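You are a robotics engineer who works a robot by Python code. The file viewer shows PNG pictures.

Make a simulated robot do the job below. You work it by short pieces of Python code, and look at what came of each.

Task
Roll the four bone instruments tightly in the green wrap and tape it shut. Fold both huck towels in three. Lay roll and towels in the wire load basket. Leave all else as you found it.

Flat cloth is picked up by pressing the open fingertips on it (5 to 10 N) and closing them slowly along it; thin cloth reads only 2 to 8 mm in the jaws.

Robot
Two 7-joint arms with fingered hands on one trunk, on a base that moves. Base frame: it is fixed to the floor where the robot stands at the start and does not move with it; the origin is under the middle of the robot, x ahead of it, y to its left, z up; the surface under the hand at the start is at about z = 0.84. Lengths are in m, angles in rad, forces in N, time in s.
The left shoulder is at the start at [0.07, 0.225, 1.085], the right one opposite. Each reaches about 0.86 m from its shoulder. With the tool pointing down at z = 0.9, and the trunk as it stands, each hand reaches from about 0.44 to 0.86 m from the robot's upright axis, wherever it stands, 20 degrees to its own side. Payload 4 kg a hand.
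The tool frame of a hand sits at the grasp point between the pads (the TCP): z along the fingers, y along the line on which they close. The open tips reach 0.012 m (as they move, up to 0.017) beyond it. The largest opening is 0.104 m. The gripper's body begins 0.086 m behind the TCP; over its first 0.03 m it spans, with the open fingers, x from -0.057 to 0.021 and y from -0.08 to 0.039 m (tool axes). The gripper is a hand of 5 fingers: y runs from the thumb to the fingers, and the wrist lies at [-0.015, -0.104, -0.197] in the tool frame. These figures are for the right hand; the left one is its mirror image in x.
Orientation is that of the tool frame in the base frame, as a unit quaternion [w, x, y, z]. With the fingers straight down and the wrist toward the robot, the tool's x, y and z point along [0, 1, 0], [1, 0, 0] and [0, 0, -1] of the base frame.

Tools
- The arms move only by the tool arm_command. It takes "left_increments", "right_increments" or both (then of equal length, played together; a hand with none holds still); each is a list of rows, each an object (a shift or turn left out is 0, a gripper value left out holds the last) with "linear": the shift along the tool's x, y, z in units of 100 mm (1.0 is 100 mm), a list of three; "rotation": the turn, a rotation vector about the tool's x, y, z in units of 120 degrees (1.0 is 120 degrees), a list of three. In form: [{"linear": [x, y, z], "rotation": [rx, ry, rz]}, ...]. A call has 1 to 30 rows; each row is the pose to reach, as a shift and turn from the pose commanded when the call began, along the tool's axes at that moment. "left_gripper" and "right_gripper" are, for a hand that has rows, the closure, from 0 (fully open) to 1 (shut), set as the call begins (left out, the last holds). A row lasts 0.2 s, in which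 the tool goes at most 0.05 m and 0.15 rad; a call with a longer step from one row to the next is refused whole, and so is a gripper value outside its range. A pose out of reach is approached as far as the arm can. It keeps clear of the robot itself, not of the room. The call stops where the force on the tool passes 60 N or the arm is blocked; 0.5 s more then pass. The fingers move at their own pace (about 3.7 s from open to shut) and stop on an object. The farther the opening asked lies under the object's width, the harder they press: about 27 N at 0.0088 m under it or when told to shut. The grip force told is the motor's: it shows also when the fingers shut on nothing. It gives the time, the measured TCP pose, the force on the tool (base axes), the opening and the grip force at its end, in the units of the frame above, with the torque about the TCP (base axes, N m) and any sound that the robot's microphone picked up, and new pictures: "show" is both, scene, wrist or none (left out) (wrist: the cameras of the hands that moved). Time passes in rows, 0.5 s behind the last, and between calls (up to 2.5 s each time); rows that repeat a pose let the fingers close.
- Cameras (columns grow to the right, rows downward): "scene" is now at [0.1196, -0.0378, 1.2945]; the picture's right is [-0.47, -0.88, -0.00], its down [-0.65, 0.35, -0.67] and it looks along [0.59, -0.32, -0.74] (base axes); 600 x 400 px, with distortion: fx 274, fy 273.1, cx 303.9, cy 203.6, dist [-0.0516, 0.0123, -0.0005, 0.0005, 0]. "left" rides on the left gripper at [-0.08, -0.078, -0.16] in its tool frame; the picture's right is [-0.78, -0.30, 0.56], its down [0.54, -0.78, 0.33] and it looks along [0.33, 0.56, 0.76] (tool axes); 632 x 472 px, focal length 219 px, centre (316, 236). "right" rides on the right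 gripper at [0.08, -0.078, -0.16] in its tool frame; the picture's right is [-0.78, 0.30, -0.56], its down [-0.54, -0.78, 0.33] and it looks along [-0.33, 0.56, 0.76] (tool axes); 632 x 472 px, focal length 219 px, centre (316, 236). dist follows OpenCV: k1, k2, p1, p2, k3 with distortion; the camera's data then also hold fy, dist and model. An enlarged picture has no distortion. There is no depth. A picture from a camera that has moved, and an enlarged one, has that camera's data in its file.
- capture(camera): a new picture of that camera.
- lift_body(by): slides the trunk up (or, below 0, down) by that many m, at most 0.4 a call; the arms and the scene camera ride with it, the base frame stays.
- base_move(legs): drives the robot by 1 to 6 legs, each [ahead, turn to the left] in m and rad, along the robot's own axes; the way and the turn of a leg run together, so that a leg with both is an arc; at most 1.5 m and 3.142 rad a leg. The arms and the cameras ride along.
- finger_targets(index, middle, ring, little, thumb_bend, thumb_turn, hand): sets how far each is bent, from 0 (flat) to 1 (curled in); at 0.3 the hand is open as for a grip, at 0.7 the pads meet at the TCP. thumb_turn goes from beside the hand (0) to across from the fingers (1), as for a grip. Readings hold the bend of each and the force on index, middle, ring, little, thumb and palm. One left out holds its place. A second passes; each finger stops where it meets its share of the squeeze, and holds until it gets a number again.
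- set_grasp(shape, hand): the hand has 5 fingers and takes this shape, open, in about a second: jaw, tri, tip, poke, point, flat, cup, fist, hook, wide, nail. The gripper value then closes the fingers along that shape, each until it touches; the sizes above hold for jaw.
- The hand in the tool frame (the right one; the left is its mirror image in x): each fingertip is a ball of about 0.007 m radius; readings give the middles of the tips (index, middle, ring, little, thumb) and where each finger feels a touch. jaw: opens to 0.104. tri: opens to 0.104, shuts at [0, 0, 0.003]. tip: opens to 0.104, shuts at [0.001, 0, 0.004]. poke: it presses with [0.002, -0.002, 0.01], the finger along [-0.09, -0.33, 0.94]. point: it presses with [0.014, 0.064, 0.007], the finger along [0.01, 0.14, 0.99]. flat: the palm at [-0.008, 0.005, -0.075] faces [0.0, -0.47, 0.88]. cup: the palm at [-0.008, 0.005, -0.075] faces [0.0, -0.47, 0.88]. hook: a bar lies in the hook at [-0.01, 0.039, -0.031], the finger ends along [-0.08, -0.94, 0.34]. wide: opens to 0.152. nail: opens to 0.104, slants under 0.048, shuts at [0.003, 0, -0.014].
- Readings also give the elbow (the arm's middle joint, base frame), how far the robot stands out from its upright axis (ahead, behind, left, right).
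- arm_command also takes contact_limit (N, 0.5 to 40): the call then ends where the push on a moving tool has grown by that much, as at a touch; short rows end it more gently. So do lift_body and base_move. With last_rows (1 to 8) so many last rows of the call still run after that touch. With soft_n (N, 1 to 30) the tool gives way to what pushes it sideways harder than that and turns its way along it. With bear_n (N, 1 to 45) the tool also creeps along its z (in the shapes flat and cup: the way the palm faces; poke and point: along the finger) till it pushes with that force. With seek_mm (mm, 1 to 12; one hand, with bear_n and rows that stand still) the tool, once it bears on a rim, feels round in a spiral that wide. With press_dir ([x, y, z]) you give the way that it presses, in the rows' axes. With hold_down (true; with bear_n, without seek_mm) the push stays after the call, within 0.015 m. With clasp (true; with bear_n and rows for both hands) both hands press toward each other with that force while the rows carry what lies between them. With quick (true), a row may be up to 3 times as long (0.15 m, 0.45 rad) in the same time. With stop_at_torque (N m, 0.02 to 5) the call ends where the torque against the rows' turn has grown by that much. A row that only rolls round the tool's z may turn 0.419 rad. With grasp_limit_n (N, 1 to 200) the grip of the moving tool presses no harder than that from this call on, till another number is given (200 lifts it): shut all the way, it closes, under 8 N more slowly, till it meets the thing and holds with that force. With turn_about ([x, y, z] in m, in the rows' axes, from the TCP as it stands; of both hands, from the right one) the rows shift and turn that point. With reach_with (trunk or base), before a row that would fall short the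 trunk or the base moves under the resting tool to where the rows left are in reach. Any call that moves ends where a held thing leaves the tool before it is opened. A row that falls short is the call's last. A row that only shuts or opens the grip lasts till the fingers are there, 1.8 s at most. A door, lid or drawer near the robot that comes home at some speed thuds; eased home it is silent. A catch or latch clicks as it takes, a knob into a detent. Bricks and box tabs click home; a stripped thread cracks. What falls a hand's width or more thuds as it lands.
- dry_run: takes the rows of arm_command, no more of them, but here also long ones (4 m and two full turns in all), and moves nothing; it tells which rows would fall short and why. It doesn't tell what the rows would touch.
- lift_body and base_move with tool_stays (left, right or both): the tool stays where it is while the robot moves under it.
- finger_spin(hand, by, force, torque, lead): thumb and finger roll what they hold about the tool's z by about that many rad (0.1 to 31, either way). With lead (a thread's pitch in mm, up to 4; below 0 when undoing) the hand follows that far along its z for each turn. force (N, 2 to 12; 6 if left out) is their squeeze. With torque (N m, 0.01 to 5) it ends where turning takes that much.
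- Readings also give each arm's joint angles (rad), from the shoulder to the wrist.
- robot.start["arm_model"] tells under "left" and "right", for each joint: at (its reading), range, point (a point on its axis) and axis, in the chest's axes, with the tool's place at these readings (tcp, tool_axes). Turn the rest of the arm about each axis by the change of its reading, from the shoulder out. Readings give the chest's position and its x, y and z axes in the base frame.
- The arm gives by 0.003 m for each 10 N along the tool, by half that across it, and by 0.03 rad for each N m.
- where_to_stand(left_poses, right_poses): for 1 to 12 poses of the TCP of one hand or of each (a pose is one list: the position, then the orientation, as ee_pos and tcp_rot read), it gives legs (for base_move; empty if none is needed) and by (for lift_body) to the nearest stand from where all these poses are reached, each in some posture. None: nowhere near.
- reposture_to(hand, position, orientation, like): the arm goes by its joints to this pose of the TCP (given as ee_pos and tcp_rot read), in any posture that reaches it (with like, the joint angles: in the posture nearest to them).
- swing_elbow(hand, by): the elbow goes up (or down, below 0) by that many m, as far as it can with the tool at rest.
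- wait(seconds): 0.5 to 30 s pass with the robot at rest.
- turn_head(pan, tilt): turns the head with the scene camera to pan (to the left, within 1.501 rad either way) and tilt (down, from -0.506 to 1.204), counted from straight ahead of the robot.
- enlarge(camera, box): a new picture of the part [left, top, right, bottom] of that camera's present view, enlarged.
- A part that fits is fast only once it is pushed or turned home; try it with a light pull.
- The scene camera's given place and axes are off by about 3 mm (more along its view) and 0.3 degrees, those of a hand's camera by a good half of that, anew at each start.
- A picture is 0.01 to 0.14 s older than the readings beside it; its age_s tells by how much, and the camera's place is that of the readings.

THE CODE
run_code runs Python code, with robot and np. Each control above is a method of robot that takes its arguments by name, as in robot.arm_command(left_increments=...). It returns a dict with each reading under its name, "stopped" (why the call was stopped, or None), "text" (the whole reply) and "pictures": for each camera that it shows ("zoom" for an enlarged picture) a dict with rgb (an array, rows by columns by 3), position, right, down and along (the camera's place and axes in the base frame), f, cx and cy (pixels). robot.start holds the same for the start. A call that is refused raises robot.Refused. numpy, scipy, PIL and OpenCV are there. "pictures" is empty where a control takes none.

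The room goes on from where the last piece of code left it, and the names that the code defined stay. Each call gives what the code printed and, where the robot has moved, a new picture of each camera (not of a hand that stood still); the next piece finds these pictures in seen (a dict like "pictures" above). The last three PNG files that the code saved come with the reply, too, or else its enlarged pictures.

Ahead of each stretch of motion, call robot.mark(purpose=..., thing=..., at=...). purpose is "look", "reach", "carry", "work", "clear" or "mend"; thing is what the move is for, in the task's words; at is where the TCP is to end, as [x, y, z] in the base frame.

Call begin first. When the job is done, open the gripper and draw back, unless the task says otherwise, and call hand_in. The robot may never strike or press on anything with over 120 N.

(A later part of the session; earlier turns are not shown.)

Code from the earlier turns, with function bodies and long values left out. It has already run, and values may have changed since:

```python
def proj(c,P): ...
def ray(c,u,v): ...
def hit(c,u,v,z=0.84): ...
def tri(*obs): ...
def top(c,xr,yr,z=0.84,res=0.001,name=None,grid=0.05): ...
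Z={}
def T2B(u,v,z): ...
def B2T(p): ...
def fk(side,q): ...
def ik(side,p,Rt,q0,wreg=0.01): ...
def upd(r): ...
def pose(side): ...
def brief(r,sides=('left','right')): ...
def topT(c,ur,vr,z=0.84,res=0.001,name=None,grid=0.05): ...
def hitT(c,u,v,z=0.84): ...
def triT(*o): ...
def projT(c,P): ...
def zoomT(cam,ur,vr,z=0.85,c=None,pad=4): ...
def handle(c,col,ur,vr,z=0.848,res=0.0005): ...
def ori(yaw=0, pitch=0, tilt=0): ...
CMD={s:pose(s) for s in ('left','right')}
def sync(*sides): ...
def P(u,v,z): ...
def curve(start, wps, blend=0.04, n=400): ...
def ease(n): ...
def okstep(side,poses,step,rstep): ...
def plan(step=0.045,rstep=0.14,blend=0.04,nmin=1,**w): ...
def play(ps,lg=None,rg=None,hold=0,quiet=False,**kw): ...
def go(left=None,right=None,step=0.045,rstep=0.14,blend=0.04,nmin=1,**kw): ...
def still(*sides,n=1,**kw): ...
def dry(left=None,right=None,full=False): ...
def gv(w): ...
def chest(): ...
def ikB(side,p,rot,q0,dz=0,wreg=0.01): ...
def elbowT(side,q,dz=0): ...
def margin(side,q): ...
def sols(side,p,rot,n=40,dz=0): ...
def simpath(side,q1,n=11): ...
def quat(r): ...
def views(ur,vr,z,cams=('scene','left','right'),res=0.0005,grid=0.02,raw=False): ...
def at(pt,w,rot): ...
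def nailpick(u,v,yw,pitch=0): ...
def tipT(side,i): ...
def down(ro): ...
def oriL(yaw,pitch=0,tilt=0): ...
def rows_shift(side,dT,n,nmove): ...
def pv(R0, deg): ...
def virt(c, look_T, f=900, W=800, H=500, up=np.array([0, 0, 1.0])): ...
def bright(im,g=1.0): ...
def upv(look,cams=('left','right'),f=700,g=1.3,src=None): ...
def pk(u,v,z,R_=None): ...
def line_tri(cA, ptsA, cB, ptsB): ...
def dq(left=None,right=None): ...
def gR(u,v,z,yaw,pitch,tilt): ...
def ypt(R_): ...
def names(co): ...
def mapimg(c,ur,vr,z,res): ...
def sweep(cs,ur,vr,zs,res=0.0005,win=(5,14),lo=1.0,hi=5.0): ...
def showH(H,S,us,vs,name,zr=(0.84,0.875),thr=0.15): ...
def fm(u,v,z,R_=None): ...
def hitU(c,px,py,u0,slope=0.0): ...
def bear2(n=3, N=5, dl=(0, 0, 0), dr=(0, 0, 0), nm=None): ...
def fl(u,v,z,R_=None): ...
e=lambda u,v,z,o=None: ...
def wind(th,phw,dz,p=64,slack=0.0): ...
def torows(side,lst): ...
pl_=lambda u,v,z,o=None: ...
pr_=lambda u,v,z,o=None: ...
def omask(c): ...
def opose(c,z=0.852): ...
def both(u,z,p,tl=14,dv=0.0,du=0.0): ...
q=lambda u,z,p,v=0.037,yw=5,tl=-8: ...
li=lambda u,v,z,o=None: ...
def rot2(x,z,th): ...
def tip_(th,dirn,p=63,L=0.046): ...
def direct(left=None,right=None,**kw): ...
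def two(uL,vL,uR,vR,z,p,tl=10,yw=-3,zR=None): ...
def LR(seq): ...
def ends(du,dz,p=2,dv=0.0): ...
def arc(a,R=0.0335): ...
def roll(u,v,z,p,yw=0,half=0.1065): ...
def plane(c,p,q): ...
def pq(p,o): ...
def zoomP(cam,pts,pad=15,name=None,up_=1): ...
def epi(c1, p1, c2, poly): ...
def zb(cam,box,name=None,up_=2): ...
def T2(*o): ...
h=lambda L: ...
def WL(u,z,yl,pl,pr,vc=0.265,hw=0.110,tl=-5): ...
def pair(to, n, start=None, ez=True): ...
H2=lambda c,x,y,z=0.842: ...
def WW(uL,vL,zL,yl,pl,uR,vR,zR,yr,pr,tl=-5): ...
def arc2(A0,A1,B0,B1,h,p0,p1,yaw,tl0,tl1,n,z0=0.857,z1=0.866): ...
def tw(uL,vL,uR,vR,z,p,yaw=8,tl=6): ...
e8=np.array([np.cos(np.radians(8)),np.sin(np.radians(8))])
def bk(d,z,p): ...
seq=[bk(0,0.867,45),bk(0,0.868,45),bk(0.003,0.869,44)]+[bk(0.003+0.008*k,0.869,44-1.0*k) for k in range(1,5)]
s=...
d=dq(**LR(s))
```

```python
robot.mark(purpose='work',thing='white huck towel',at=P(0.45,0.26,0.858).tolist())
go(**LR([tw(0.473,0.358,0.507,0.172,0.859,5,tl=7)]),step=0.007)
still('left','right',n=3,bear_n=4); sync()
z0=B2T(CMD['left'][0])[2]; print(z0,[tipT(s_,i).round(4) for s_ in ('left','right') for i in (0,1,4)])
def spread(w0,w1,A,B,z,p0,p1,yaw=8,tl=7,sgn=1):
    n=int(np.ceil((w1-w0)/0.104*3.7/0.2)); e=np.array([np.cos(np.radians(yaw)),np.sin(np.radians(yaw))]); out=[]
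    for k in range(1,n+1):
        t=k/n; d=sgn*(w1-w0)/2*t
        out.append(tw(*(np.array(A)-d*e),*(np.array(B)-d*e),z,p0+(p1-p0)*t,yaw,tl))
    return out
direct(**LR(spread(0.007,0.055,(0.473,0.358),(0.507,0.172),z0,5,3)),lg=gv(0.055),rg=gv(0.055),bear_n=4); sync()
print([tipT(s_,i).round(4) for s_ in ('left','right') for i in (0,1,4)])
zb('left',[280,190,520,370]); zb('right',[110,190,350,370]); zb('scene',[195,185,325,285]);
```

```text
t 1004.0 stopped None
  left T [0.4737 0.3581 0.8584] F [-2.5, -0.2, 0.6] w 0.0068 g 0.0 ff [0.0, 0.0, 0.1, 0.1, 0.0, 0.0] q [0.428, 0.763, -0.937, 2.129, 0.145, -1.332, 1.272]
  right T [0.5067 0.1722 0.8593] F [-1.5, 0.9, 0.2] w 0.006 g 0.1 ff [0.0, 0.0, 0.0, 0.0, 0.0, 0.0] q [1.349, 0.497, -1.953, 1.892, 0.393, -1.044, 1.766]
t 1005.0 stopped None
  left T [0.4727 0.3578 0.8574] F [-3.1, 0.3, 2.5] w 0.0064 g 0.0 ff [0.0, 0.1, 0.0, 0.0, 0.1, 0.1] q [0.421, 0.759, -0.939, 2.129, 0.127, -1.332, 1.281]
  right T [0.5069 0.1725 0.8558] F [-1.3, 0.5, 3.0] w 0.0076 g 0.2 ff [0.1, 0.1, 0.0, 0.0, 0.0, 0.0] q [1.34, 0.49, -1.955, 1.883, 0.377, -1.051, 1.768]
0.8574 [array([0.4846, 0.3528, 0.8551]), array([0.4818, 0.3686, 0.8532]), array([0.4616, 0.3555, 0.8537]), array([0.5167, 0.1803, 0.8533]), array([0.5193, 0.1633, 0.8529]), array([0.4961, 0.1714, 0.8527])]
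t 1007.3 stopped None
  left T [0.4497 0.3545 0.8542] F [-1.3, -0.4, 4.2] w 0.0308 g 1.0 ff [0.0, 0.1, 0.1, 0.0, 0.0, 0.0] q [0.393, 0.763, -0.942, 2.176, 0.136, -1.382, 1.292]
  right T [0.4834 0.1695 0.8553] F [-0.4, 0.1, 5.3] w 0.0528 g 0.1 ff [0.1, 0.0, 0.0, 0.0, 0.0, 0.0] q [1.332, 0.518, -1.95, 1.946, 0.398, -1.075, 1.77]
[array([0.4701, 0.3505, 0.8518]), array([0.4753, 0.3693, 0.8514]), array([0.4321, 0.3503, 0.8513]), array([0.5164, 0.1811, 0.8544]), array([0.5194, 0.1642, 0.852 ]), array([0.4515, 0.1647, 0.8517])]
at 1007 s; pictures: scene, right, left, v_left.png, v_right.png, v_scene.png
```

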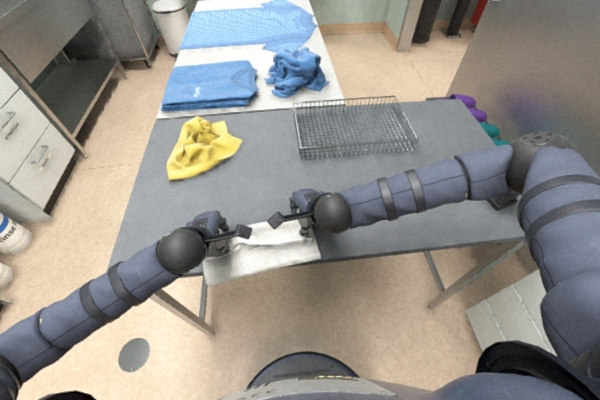

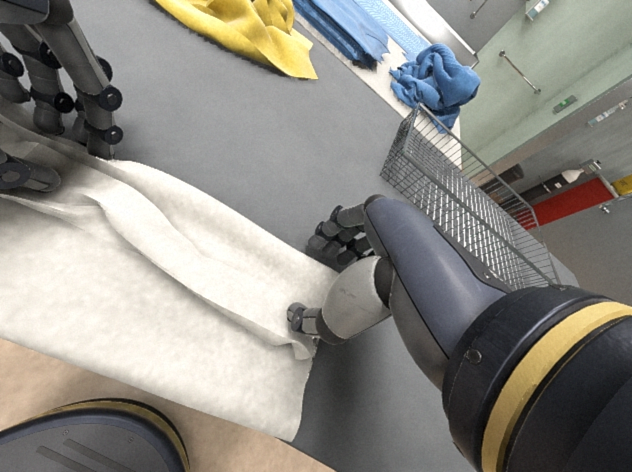

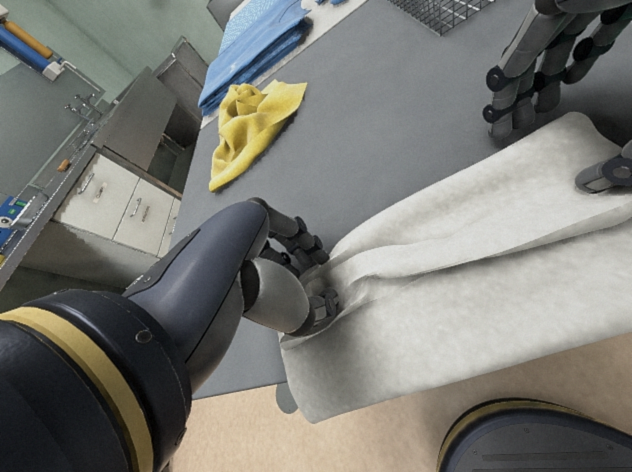

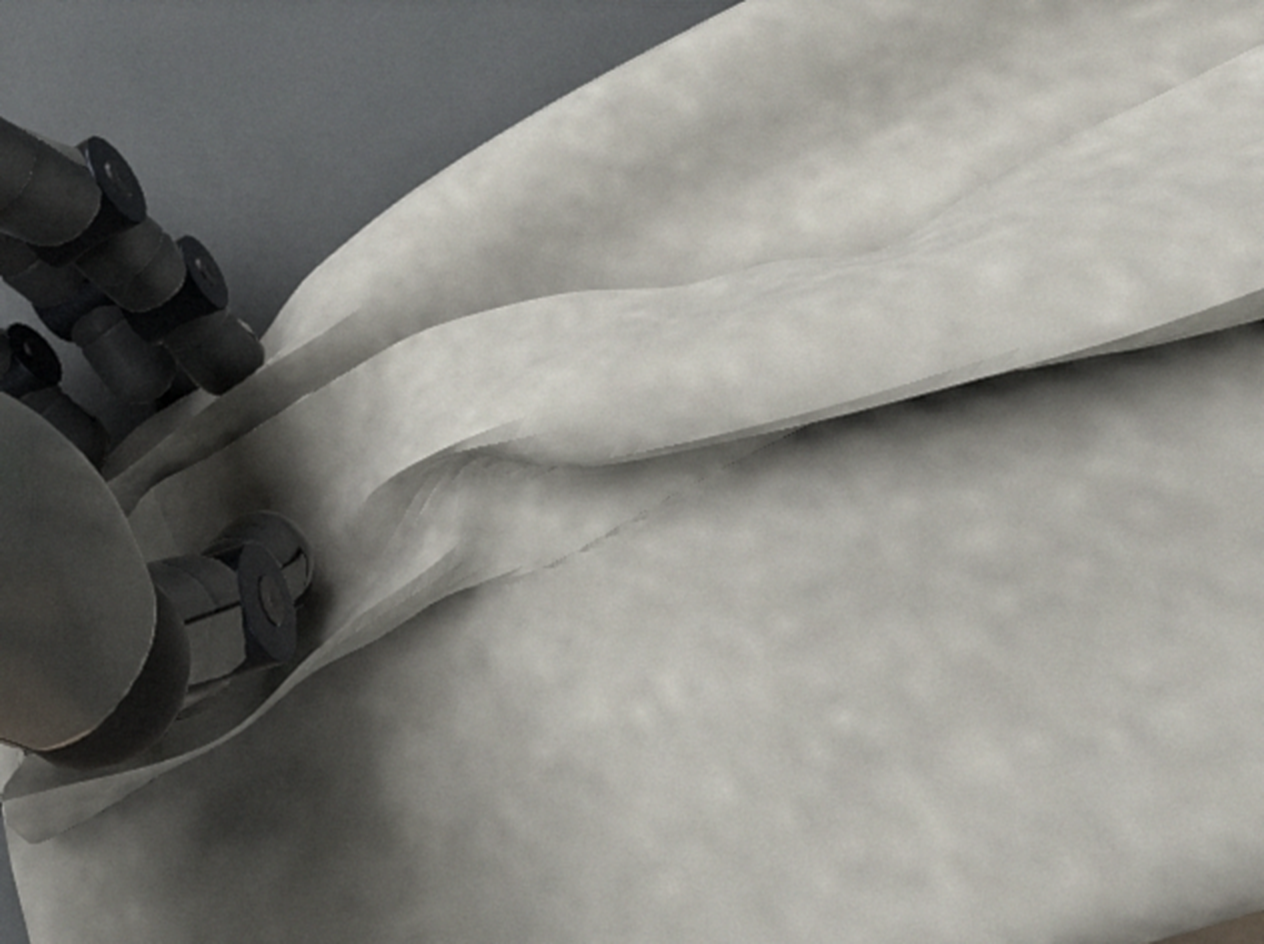

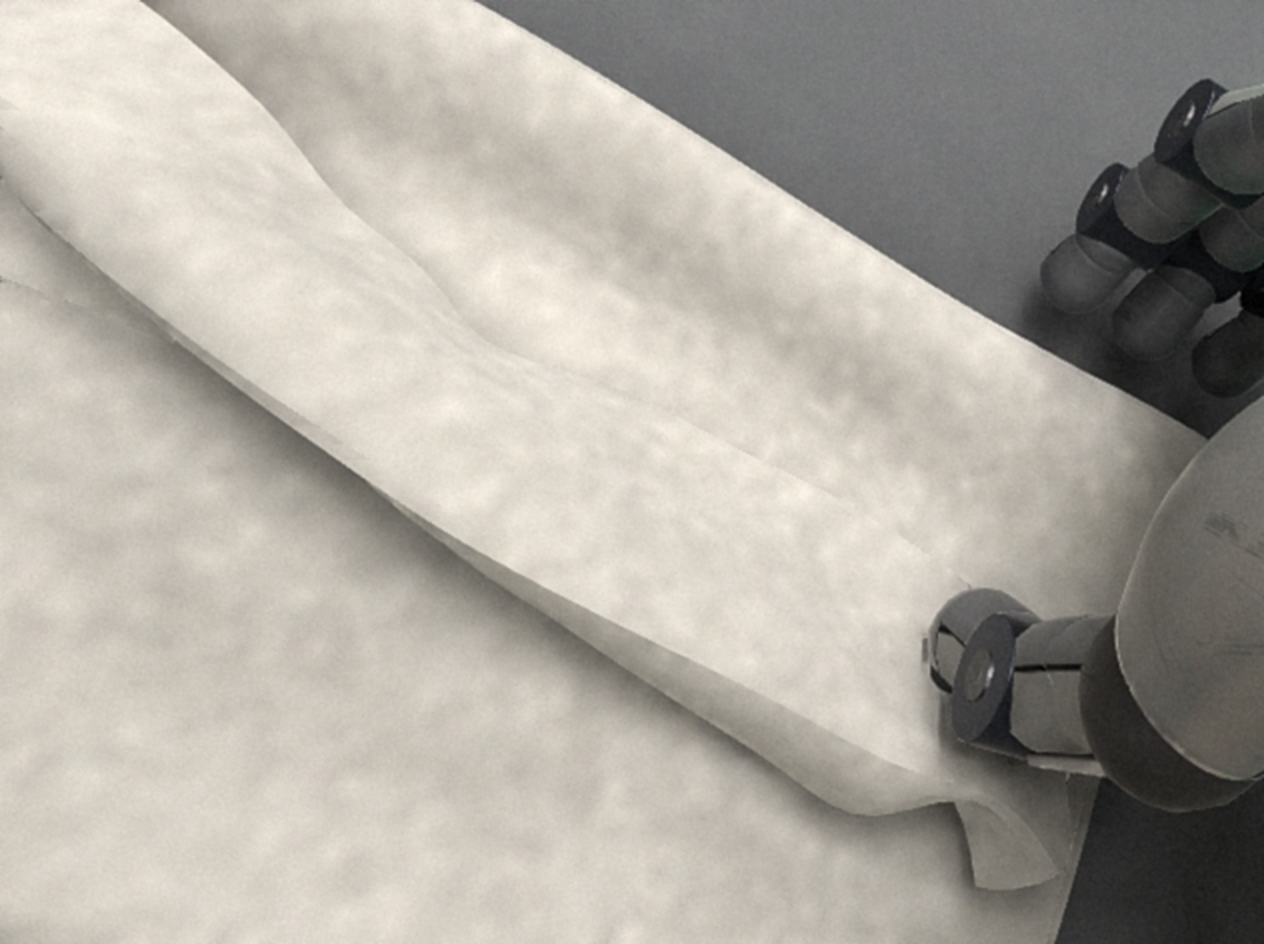

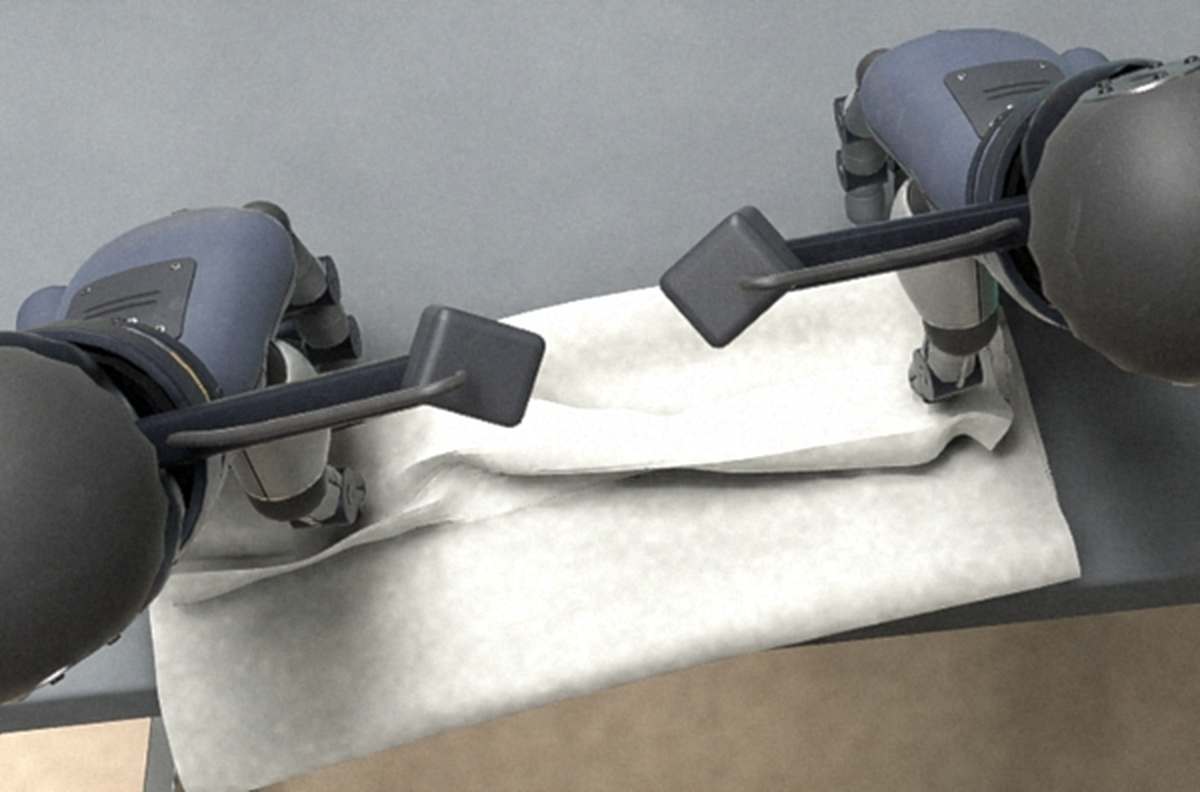

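```python
zb('scene',[185,185,335,300]); topT(Z['scene'],(0.30,0.55),(0.09,0.45),z=0.852,res=0.0003,name='v_top.png',grid=0.02)
zb('left',[420,80,632,260]);
```

```text
at 1007 s; pictures: v_scene.png, v_top.png, v_left.png
```

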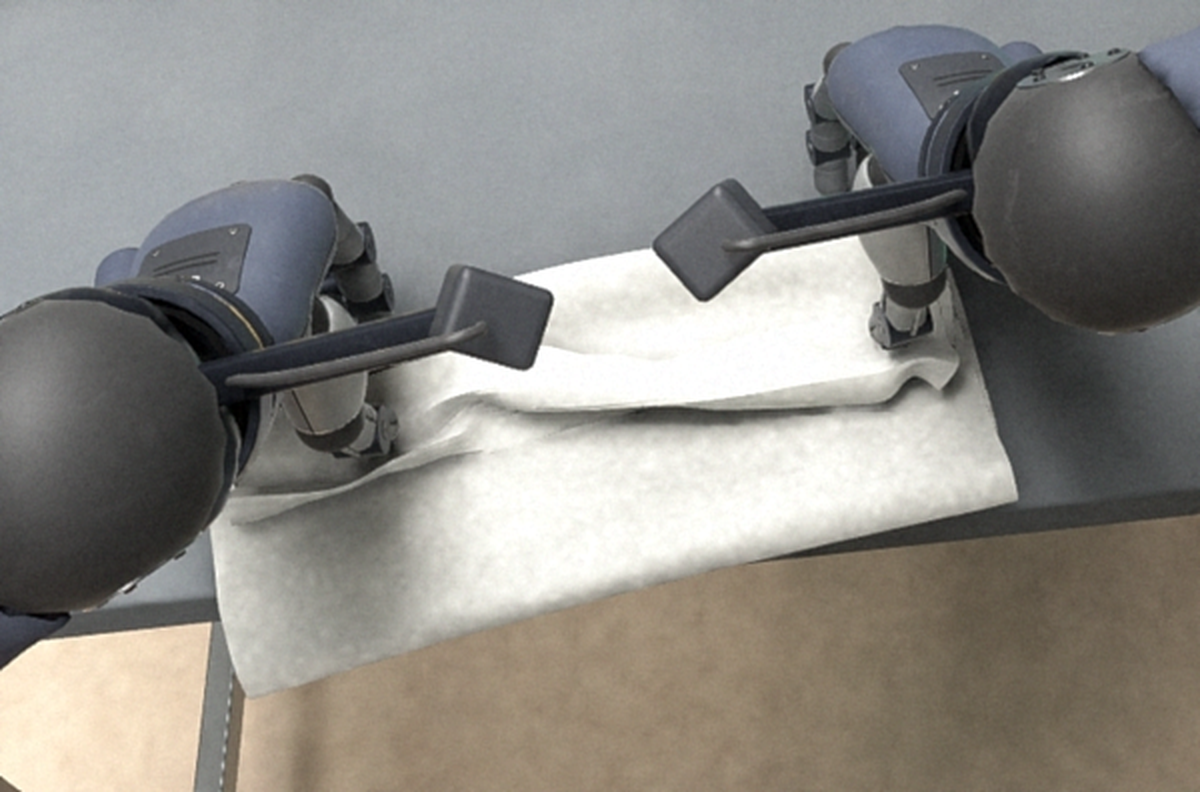

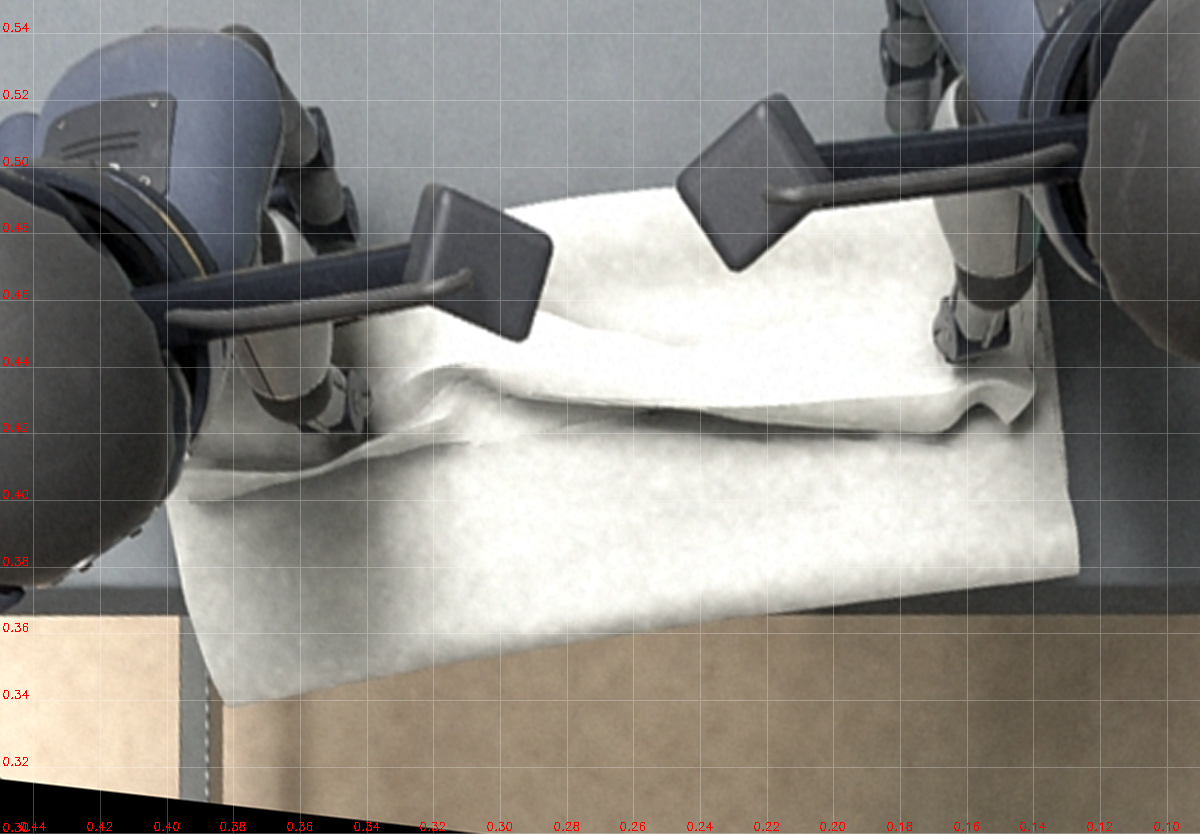

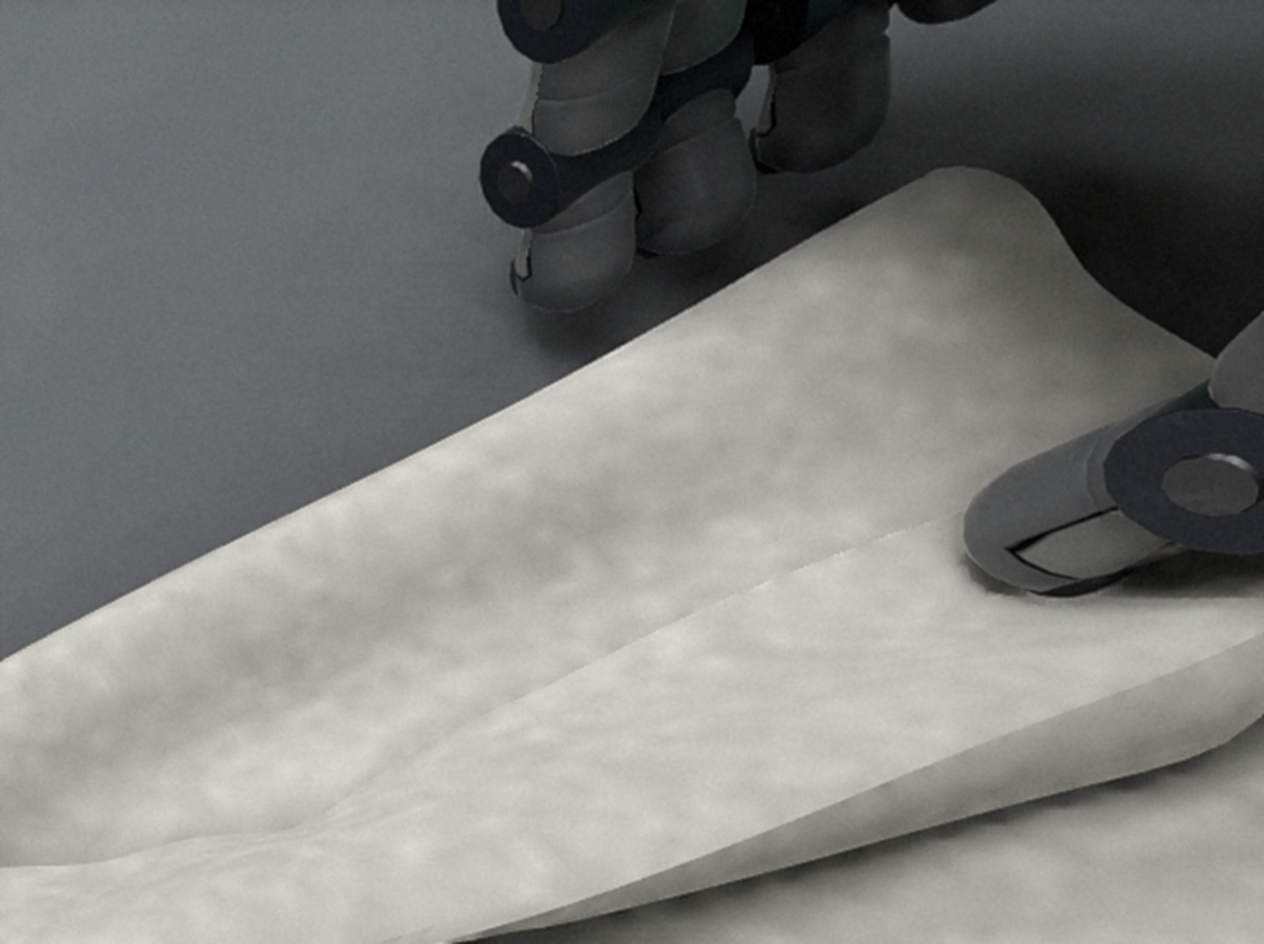

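```python
robot.mark(purpose='mend',thing='white huck towel',at=P(0.448,0.169,0.856).tolist())
p0=B2T(CMD['right'][0]); o=CMD['right'][1]
direct(right=[(P(p0[0]-0.007*k,p0[1],p0[2]),o) for k in range(1,6)],bear_n=4); sync()
def tw2(uL,vL,zL,uR,vR,zR,p,yl=0,yr=0,tl=6): return (P(uL,vL,zL),ori(yl,p,tl)),(P(uR,vR,zR),ori(yr,p,-tl))
s=[tw2(0.447,0.354,0.885,0.446,0.169,0.885,5,8,8,7),tw2(0.385,0.358,0.895,0.388,0.158,0.895,30,0,3),tw2(0.335,0.360,0.868,0.338,0.150,0.868,55,-5,5)]
d=dq(**LR(s)); print(d)
zb('scene',[185,185,335,300]); topT(Z['scene'],(0.30,0.55),(0.09,0.45),z=0.85,res=0.0003,name='v_top.png',grid=0.02)
```

```text
t 1008.8 stopped None
  left T [0.4496 0.3546 0.8545] F [-1.6, -0.3, 4.6] w 0.0308 g 0.1 ff [0.1, 0.0, 0.0, 0.0, 0.0, 0.1] q [0.393, 0.763, -0.942, 2.178, 0.14, -1.384, 1.29]
  right T [0.4498 0.1691 0.8559] F [1.7, 0.7, 5.4] w 0.0552 g 0.0 ff [0.1, 0.0, 0.0, 0.0, 0.0, 0.0] q [1.293, 0.538, -1.95, 2.051, 0.337, -1.168, 1.81]
every row is in reach
at 1009 s; pictures: scene, right, v_scene.png, v_top.png
```

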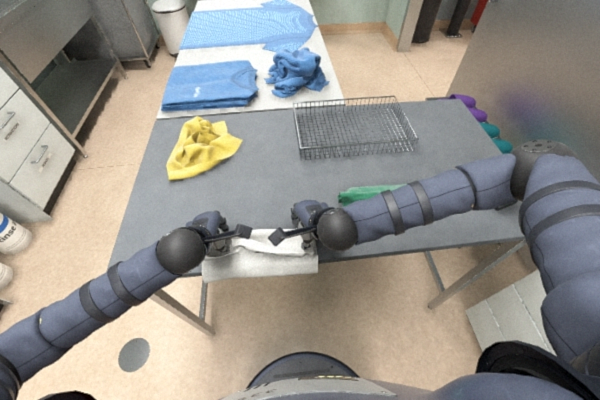

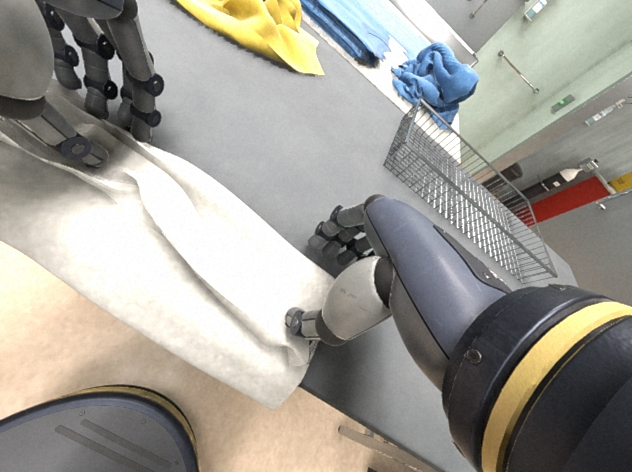

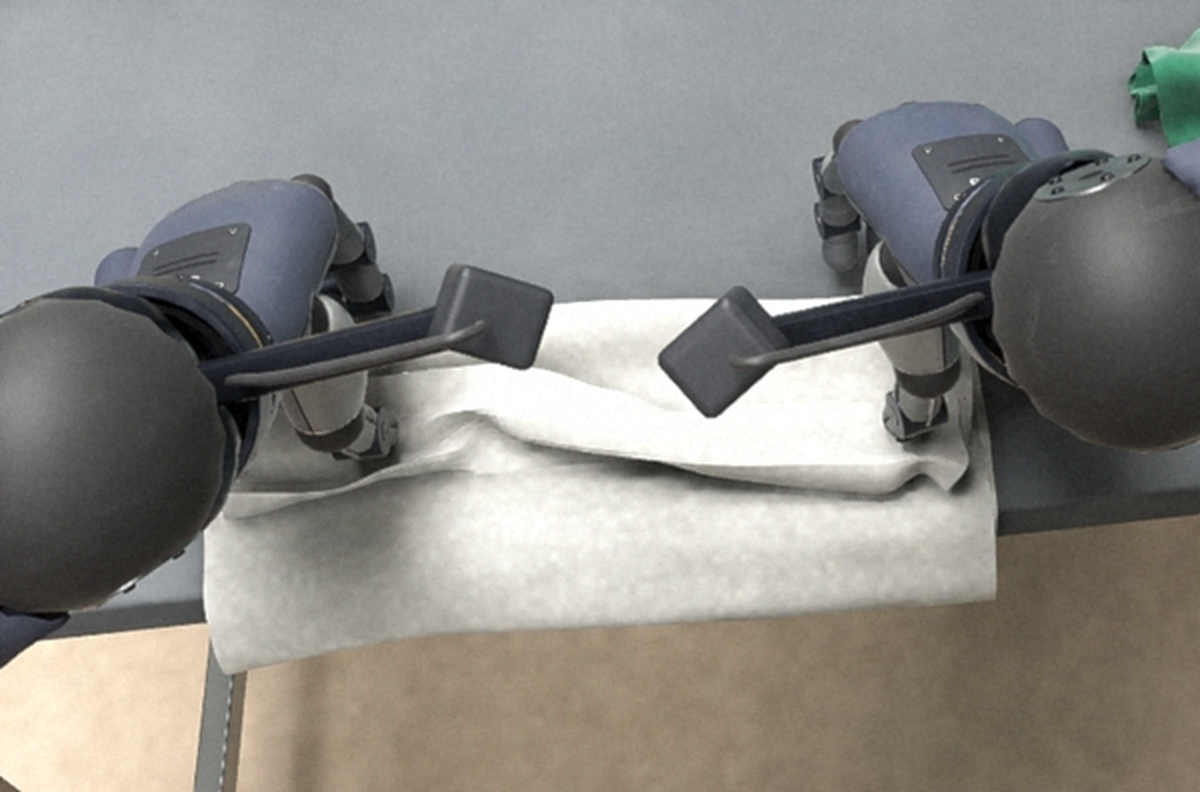

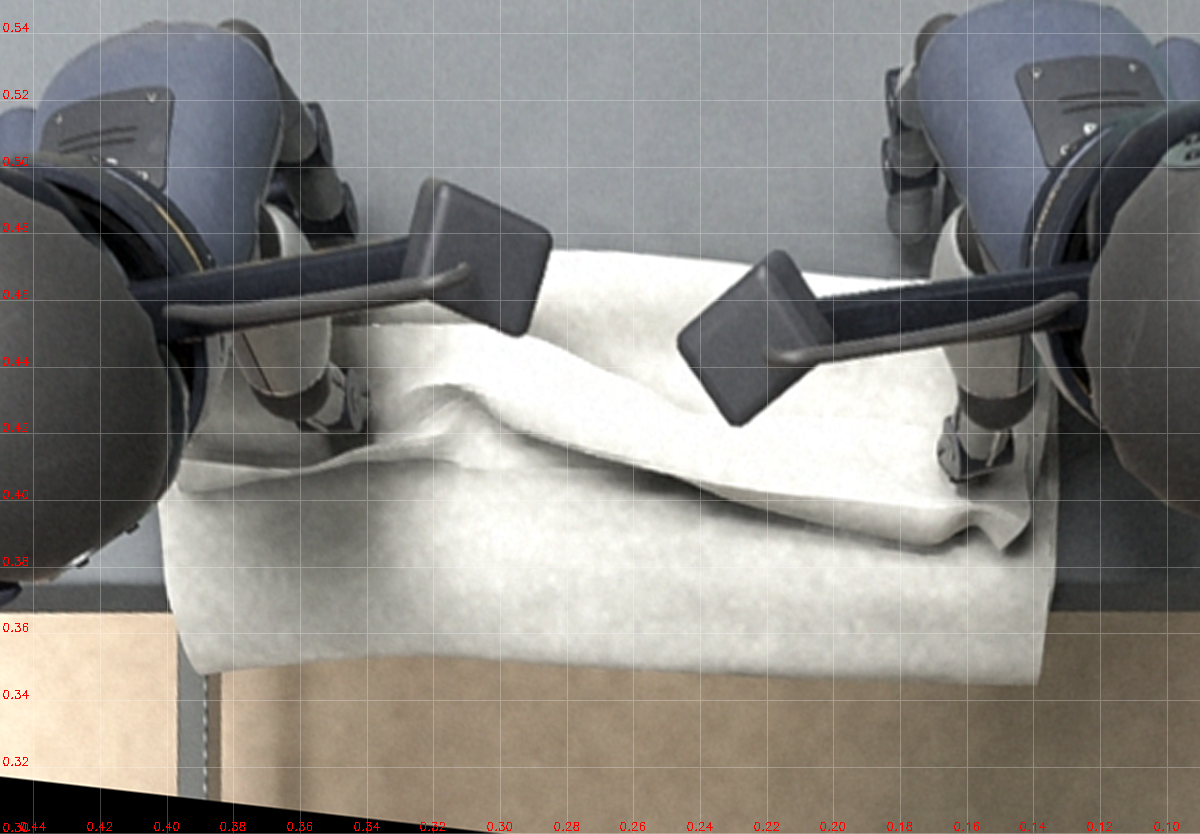

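```python
s=[tw2(0.448,0.354,0.885,0.448,0.169,0.885,5,8,8,7),tw2(0.375,0.365,0.895,0.375,0.162,0.895,30,0,3),tw2(0.325,0.372,0.862,0.325,0.160,0.862,55,-5,5)]
d=dq(**LR(s)); print(d)
if 'every' in d:
    robot.mark(purpose='mend',thing='white huck towel',at=P(0.325,0.266,0.862).tolist())
    go(**LR(s[:1]),step=0.015)
    go(**LR(s[1:]),step=0.025,lg=gv(0.034),rg=gv(0.034))
    zb('left',[250,150,520,370]); zb('right',[110,150,380,370]); zb('scene',[185,200,335,310]);
```

```text
every row is in reach
t 1010.2 stopped None
  left T [0.4484 0.3533 0.884 ] F [-2.5, 0.1, -0.2] w 0.0536 g 0.0 ff [0.0, 0.0, 0.0, 0.0, 0.0, 0.0] q [0.408, 0.777, -0.916, 2.255, 0.145, -1.433, 1.285]
  right T [0.4473 0.1689 0.8817] F [-2.9, 1.0, -1.4] w 0.0556 g 0.0 ff [0.0, 0.1, 0.0, 0.1, 0.0, 0.1] q [1.323, 0.552, -1.922, 2.119, 0.353, -1.23, 1.798]
t 1012.3 stopped None
  left T [0.3249 0.3725 0.8621] F [-1.5, 1.1, 1.6] w 0.0352 g 0.0 ff [0.0, 0.1, 0.1, 0.2, 0.1, 0.0] q [-0.178, 0.965, -1.22, 2.096, -1.67, -1.223, 2.124]
  right T [0.325  0.1598 0.8618] F [-2.2, 0.7, 0.5] w 0.0328 g 0.0 ff [0.0, 0.0, 0.0, 0.1, 0.1, 0.0] q [0.688, 0.443, -2.231, 2.007, -1.192, -1.913, 1.932]
at 1012 s; pictures: scene, right, left, v_left.png, v_right.png, v_scene.png
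```

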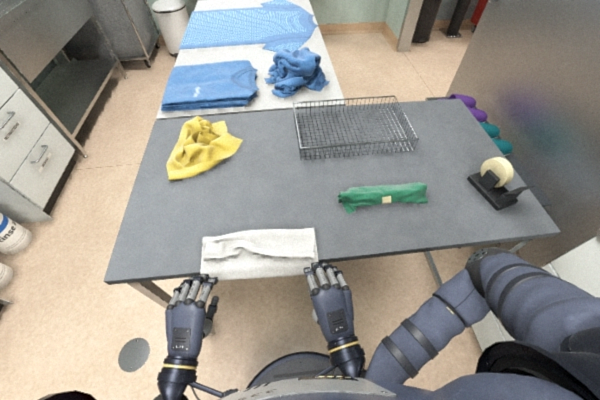

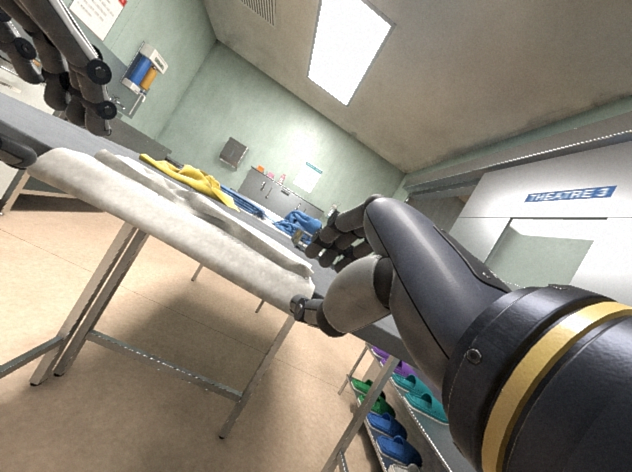

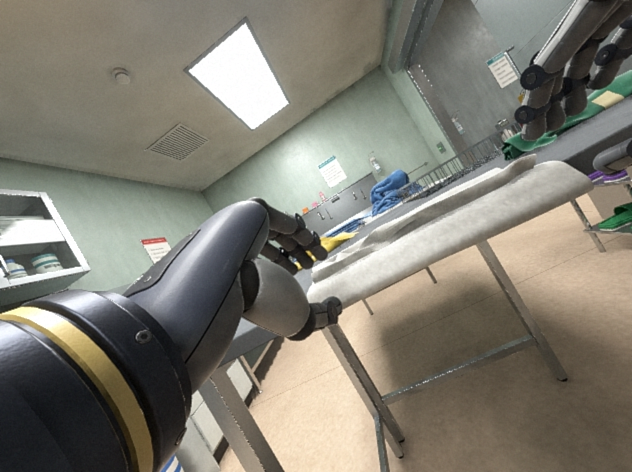

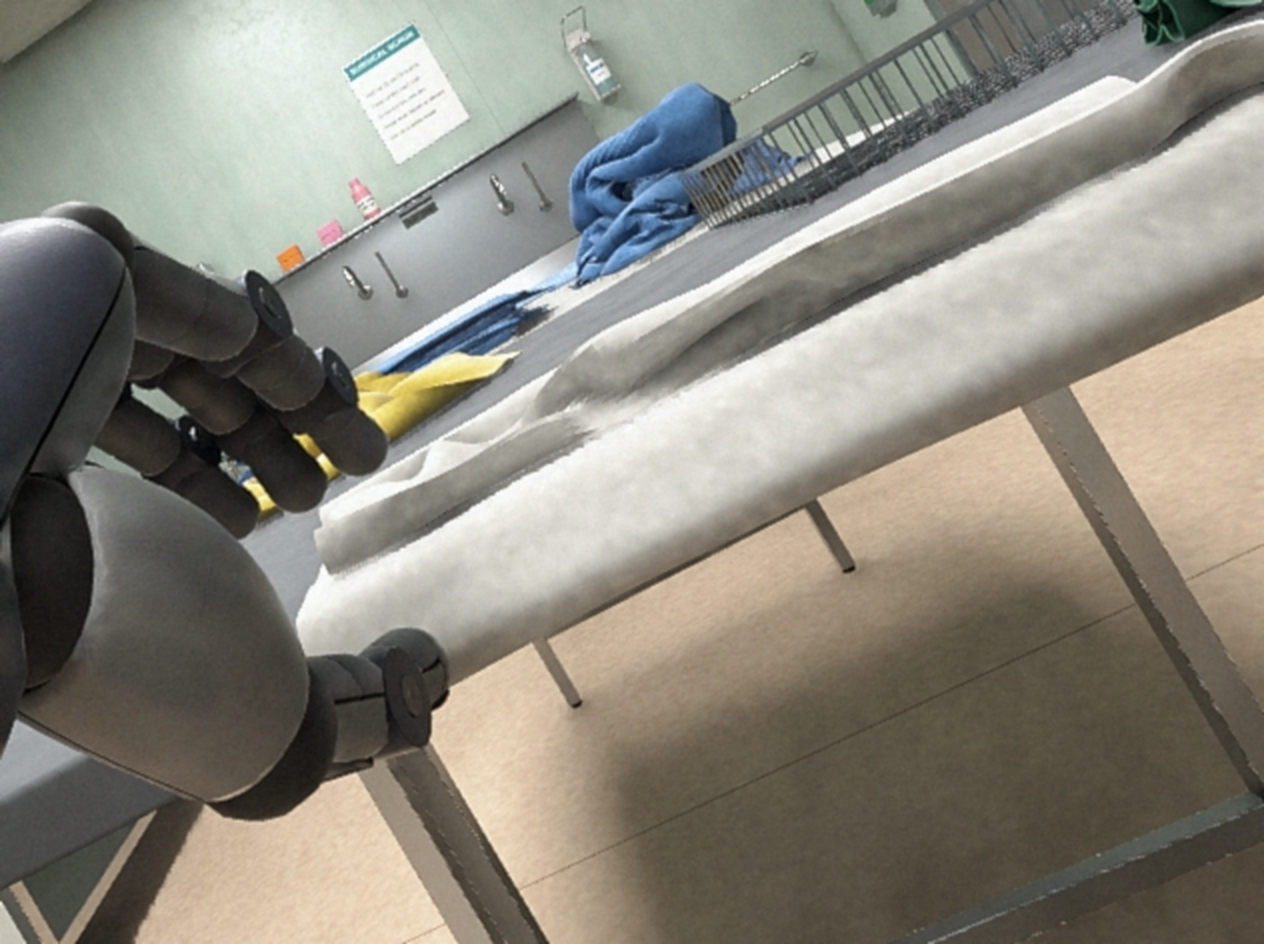

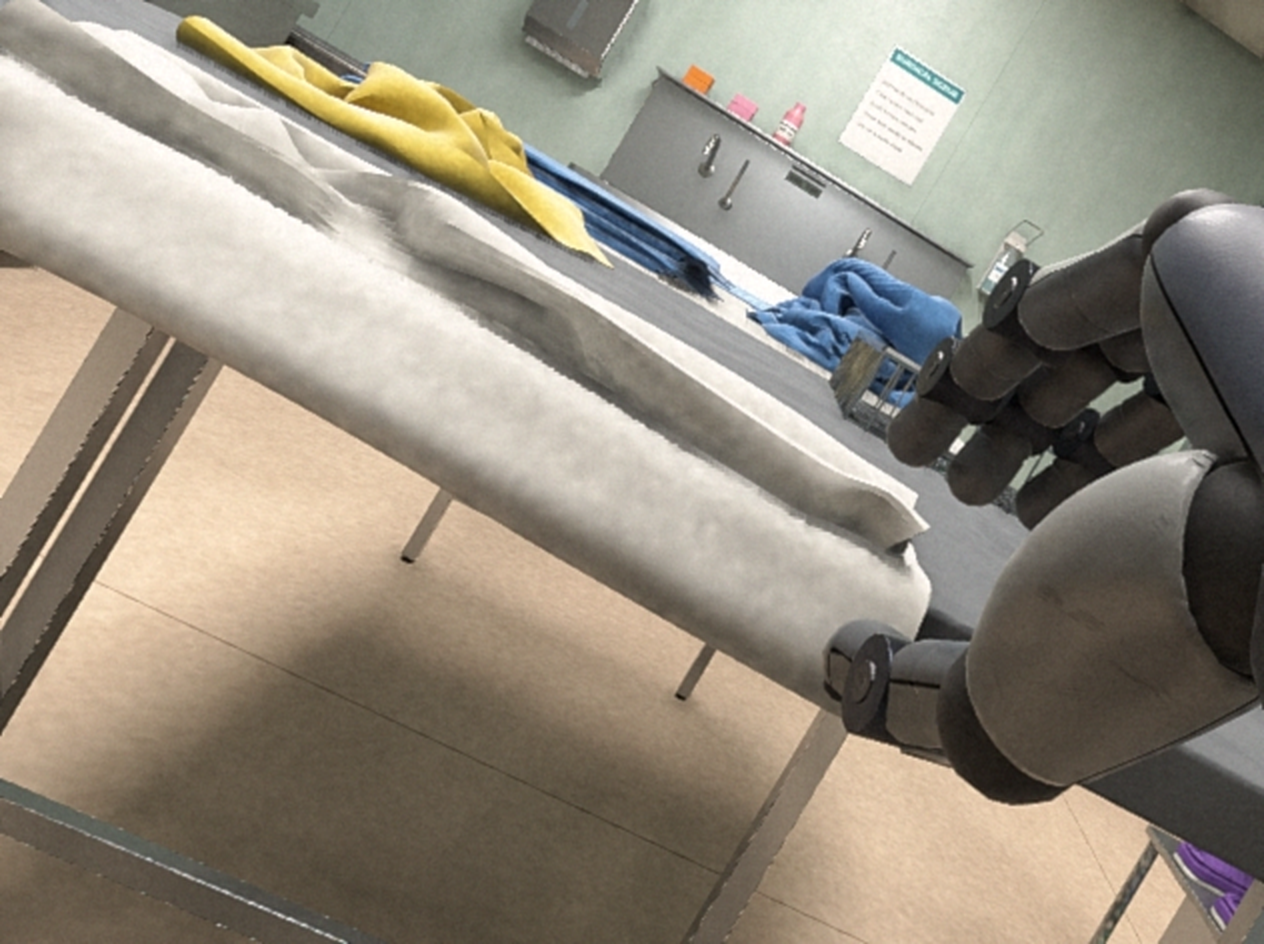

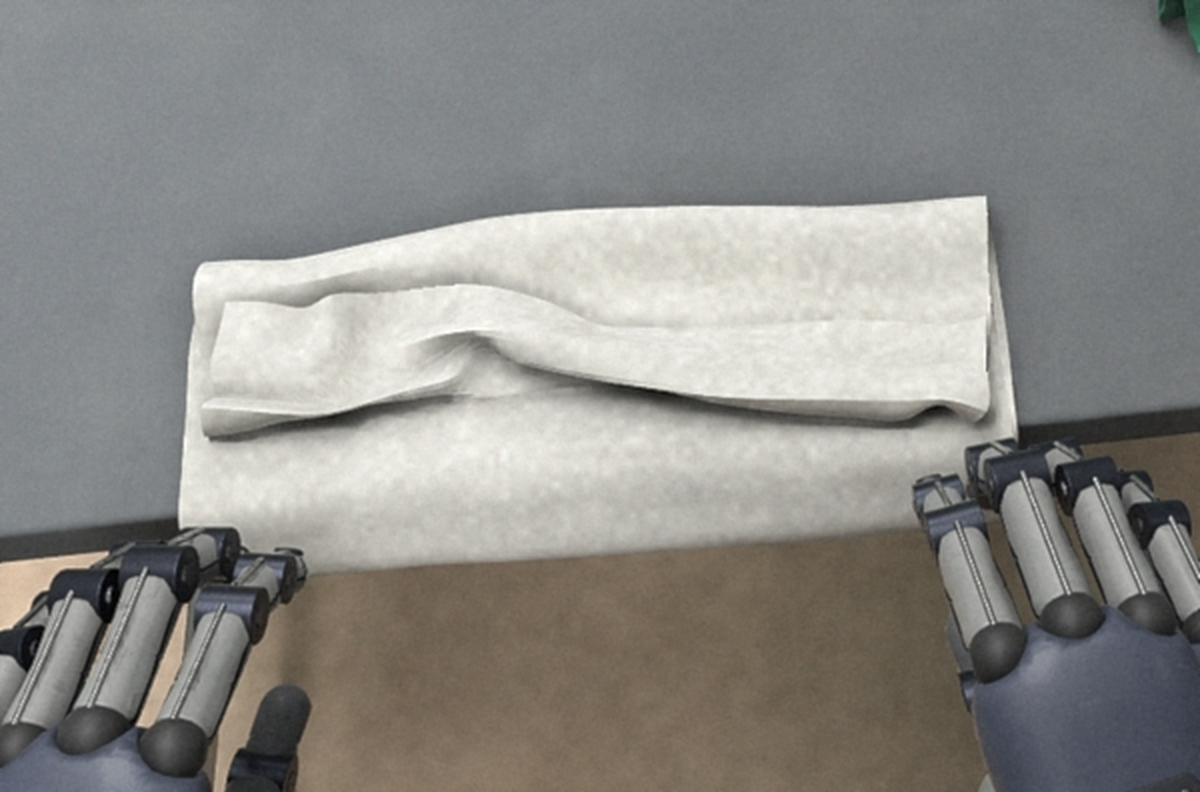

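```python
def hitU(c,x,y,u):
    a=hitT(Z[c],x/2,y/2,0.5); o=B2T(Z[c]['position']); d=a-o
    return (o+d*(u-o[0])/d[0]).round(4)
print(B2T(Z['left']['position']),B2T(Z['right']['position']))
for c,pts in (('left',[(455,680),(800,500),(1264,295)]),('right',[(825,703),(440,485),(0,255)])):
    for p in pts: print(c,hitU(c,*p,0.362))
for p in [(310,574),(620,555),(910,530),(180,525),(1017,440)]: print(H2('scene',*p,0.835))
print([tipT(s_,i).round(4) for s_ in ('left','right') for i in (0,1,4)])
```

```text
[0.1383 0.3252 0.8933] [0.1387 0.2075 0.8939]
left [0.362  0.3778 0.8149]
left [0.362  0.2873 0.8152]
left [0.362  0.1867 0.8086]
right [0.362  0.1502 0.812 ]
right [0.362  0.2526 0.8162]
right [0.362  0.3502 0.8167]
[0.3571 0.364  0.835 ]
[0.3521 0.2651 0.835 ]
[0.3498 0.1712 0.835 ]
[0.3785 0.4072 0.835 ]
[0.3768 0.1321 0.835 ]
[array([0.3408, 0.3651, 0.8799]), array([0.3436, 0.381 , 0.8789]), array([0.313 , 0.3735, 0.8398]), array([0.3405, 0.1681, 0.8798]), array([0.3434, 0.1504, 0.8789]), array([0.3136, 0.1592, 0.84  ])]
at 1012 s; pictures: none, as the robot has not moved
```

```python
def byThumb(u,v,z,w,o): return (P(u,v,z)-o.apply([0,-(w/2+0.008),0.003]),o)
def th2(u,vL,vR,z,w,p,yl=-5,yr=5,tl=6,uR=None): return byThumb(u,vL,z,w,ori(yl,p,tl)),byThumb(u if uR is None else uR,vR,z,w,ori(yr,p,-tl))
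vL_,vR_=0.381,0.159
s=[th2(0.325,vL_,vR_,0.806,0.05,58),th2(0.366,vL_,vR_,0.804,0.05,58),th2(0.365,vL_,vR_,0.836,0.05,58)]
d=dq(**LR(s)); print(d)
if 'every' in d:
    robot.mark(purpose='reach',thing='white huck towel',at=P(0.38,0.27,0.865).tolist())
    go(**LR(s),step=0.010,blend=0.008,lg=gv(0.05),rg=gv(0.05))
    print([tipT(s_,i).round(4) for s_ in ('left','right') for i in (0,1,4)])
    zb('left',[270,200,450,350]); zb('right',[180,200,360,350]); zb('scene',[185,200,335,310]);
```

```text
every row is in reach
t 1015.3 stopped None
  left T [0.38   0.3799 0.865 ] F [-1.3, -1.4, 2.4] w 0.0488 g 0.0 ff [0.0, 0.0, 0.0, 0.1, 0.0, 0.0] q [-0.077, 0.951, -1.159, 2.032, -1.618, -1.136, 2.171]
  right T [0.3801 0.1604 0.8656] F [-1.6, -0.3, -2.8] w 0.048 g 0.1 ff [0.0, 0.0, 0.1, 0.1, 0.1, 0.0] q [0.625, 0.536, -1.993, 1.946, -1.234, -1.665, 1.946]
[array([0.3992, 0.3717, 0.8909]), array([0.4022, 0.3881, 0.8898]), array([0.3647, 0.3825, 0.8354]), array([0.4   , 0.1685, 0.8905]), array([0.4029, 0.1519, 0.8902]), array([0.3648, 0.1587, 0.836 ])]
at 1015 s; pictures: scene, right, left, v_left.png, v_right.png, v_scene.png
```

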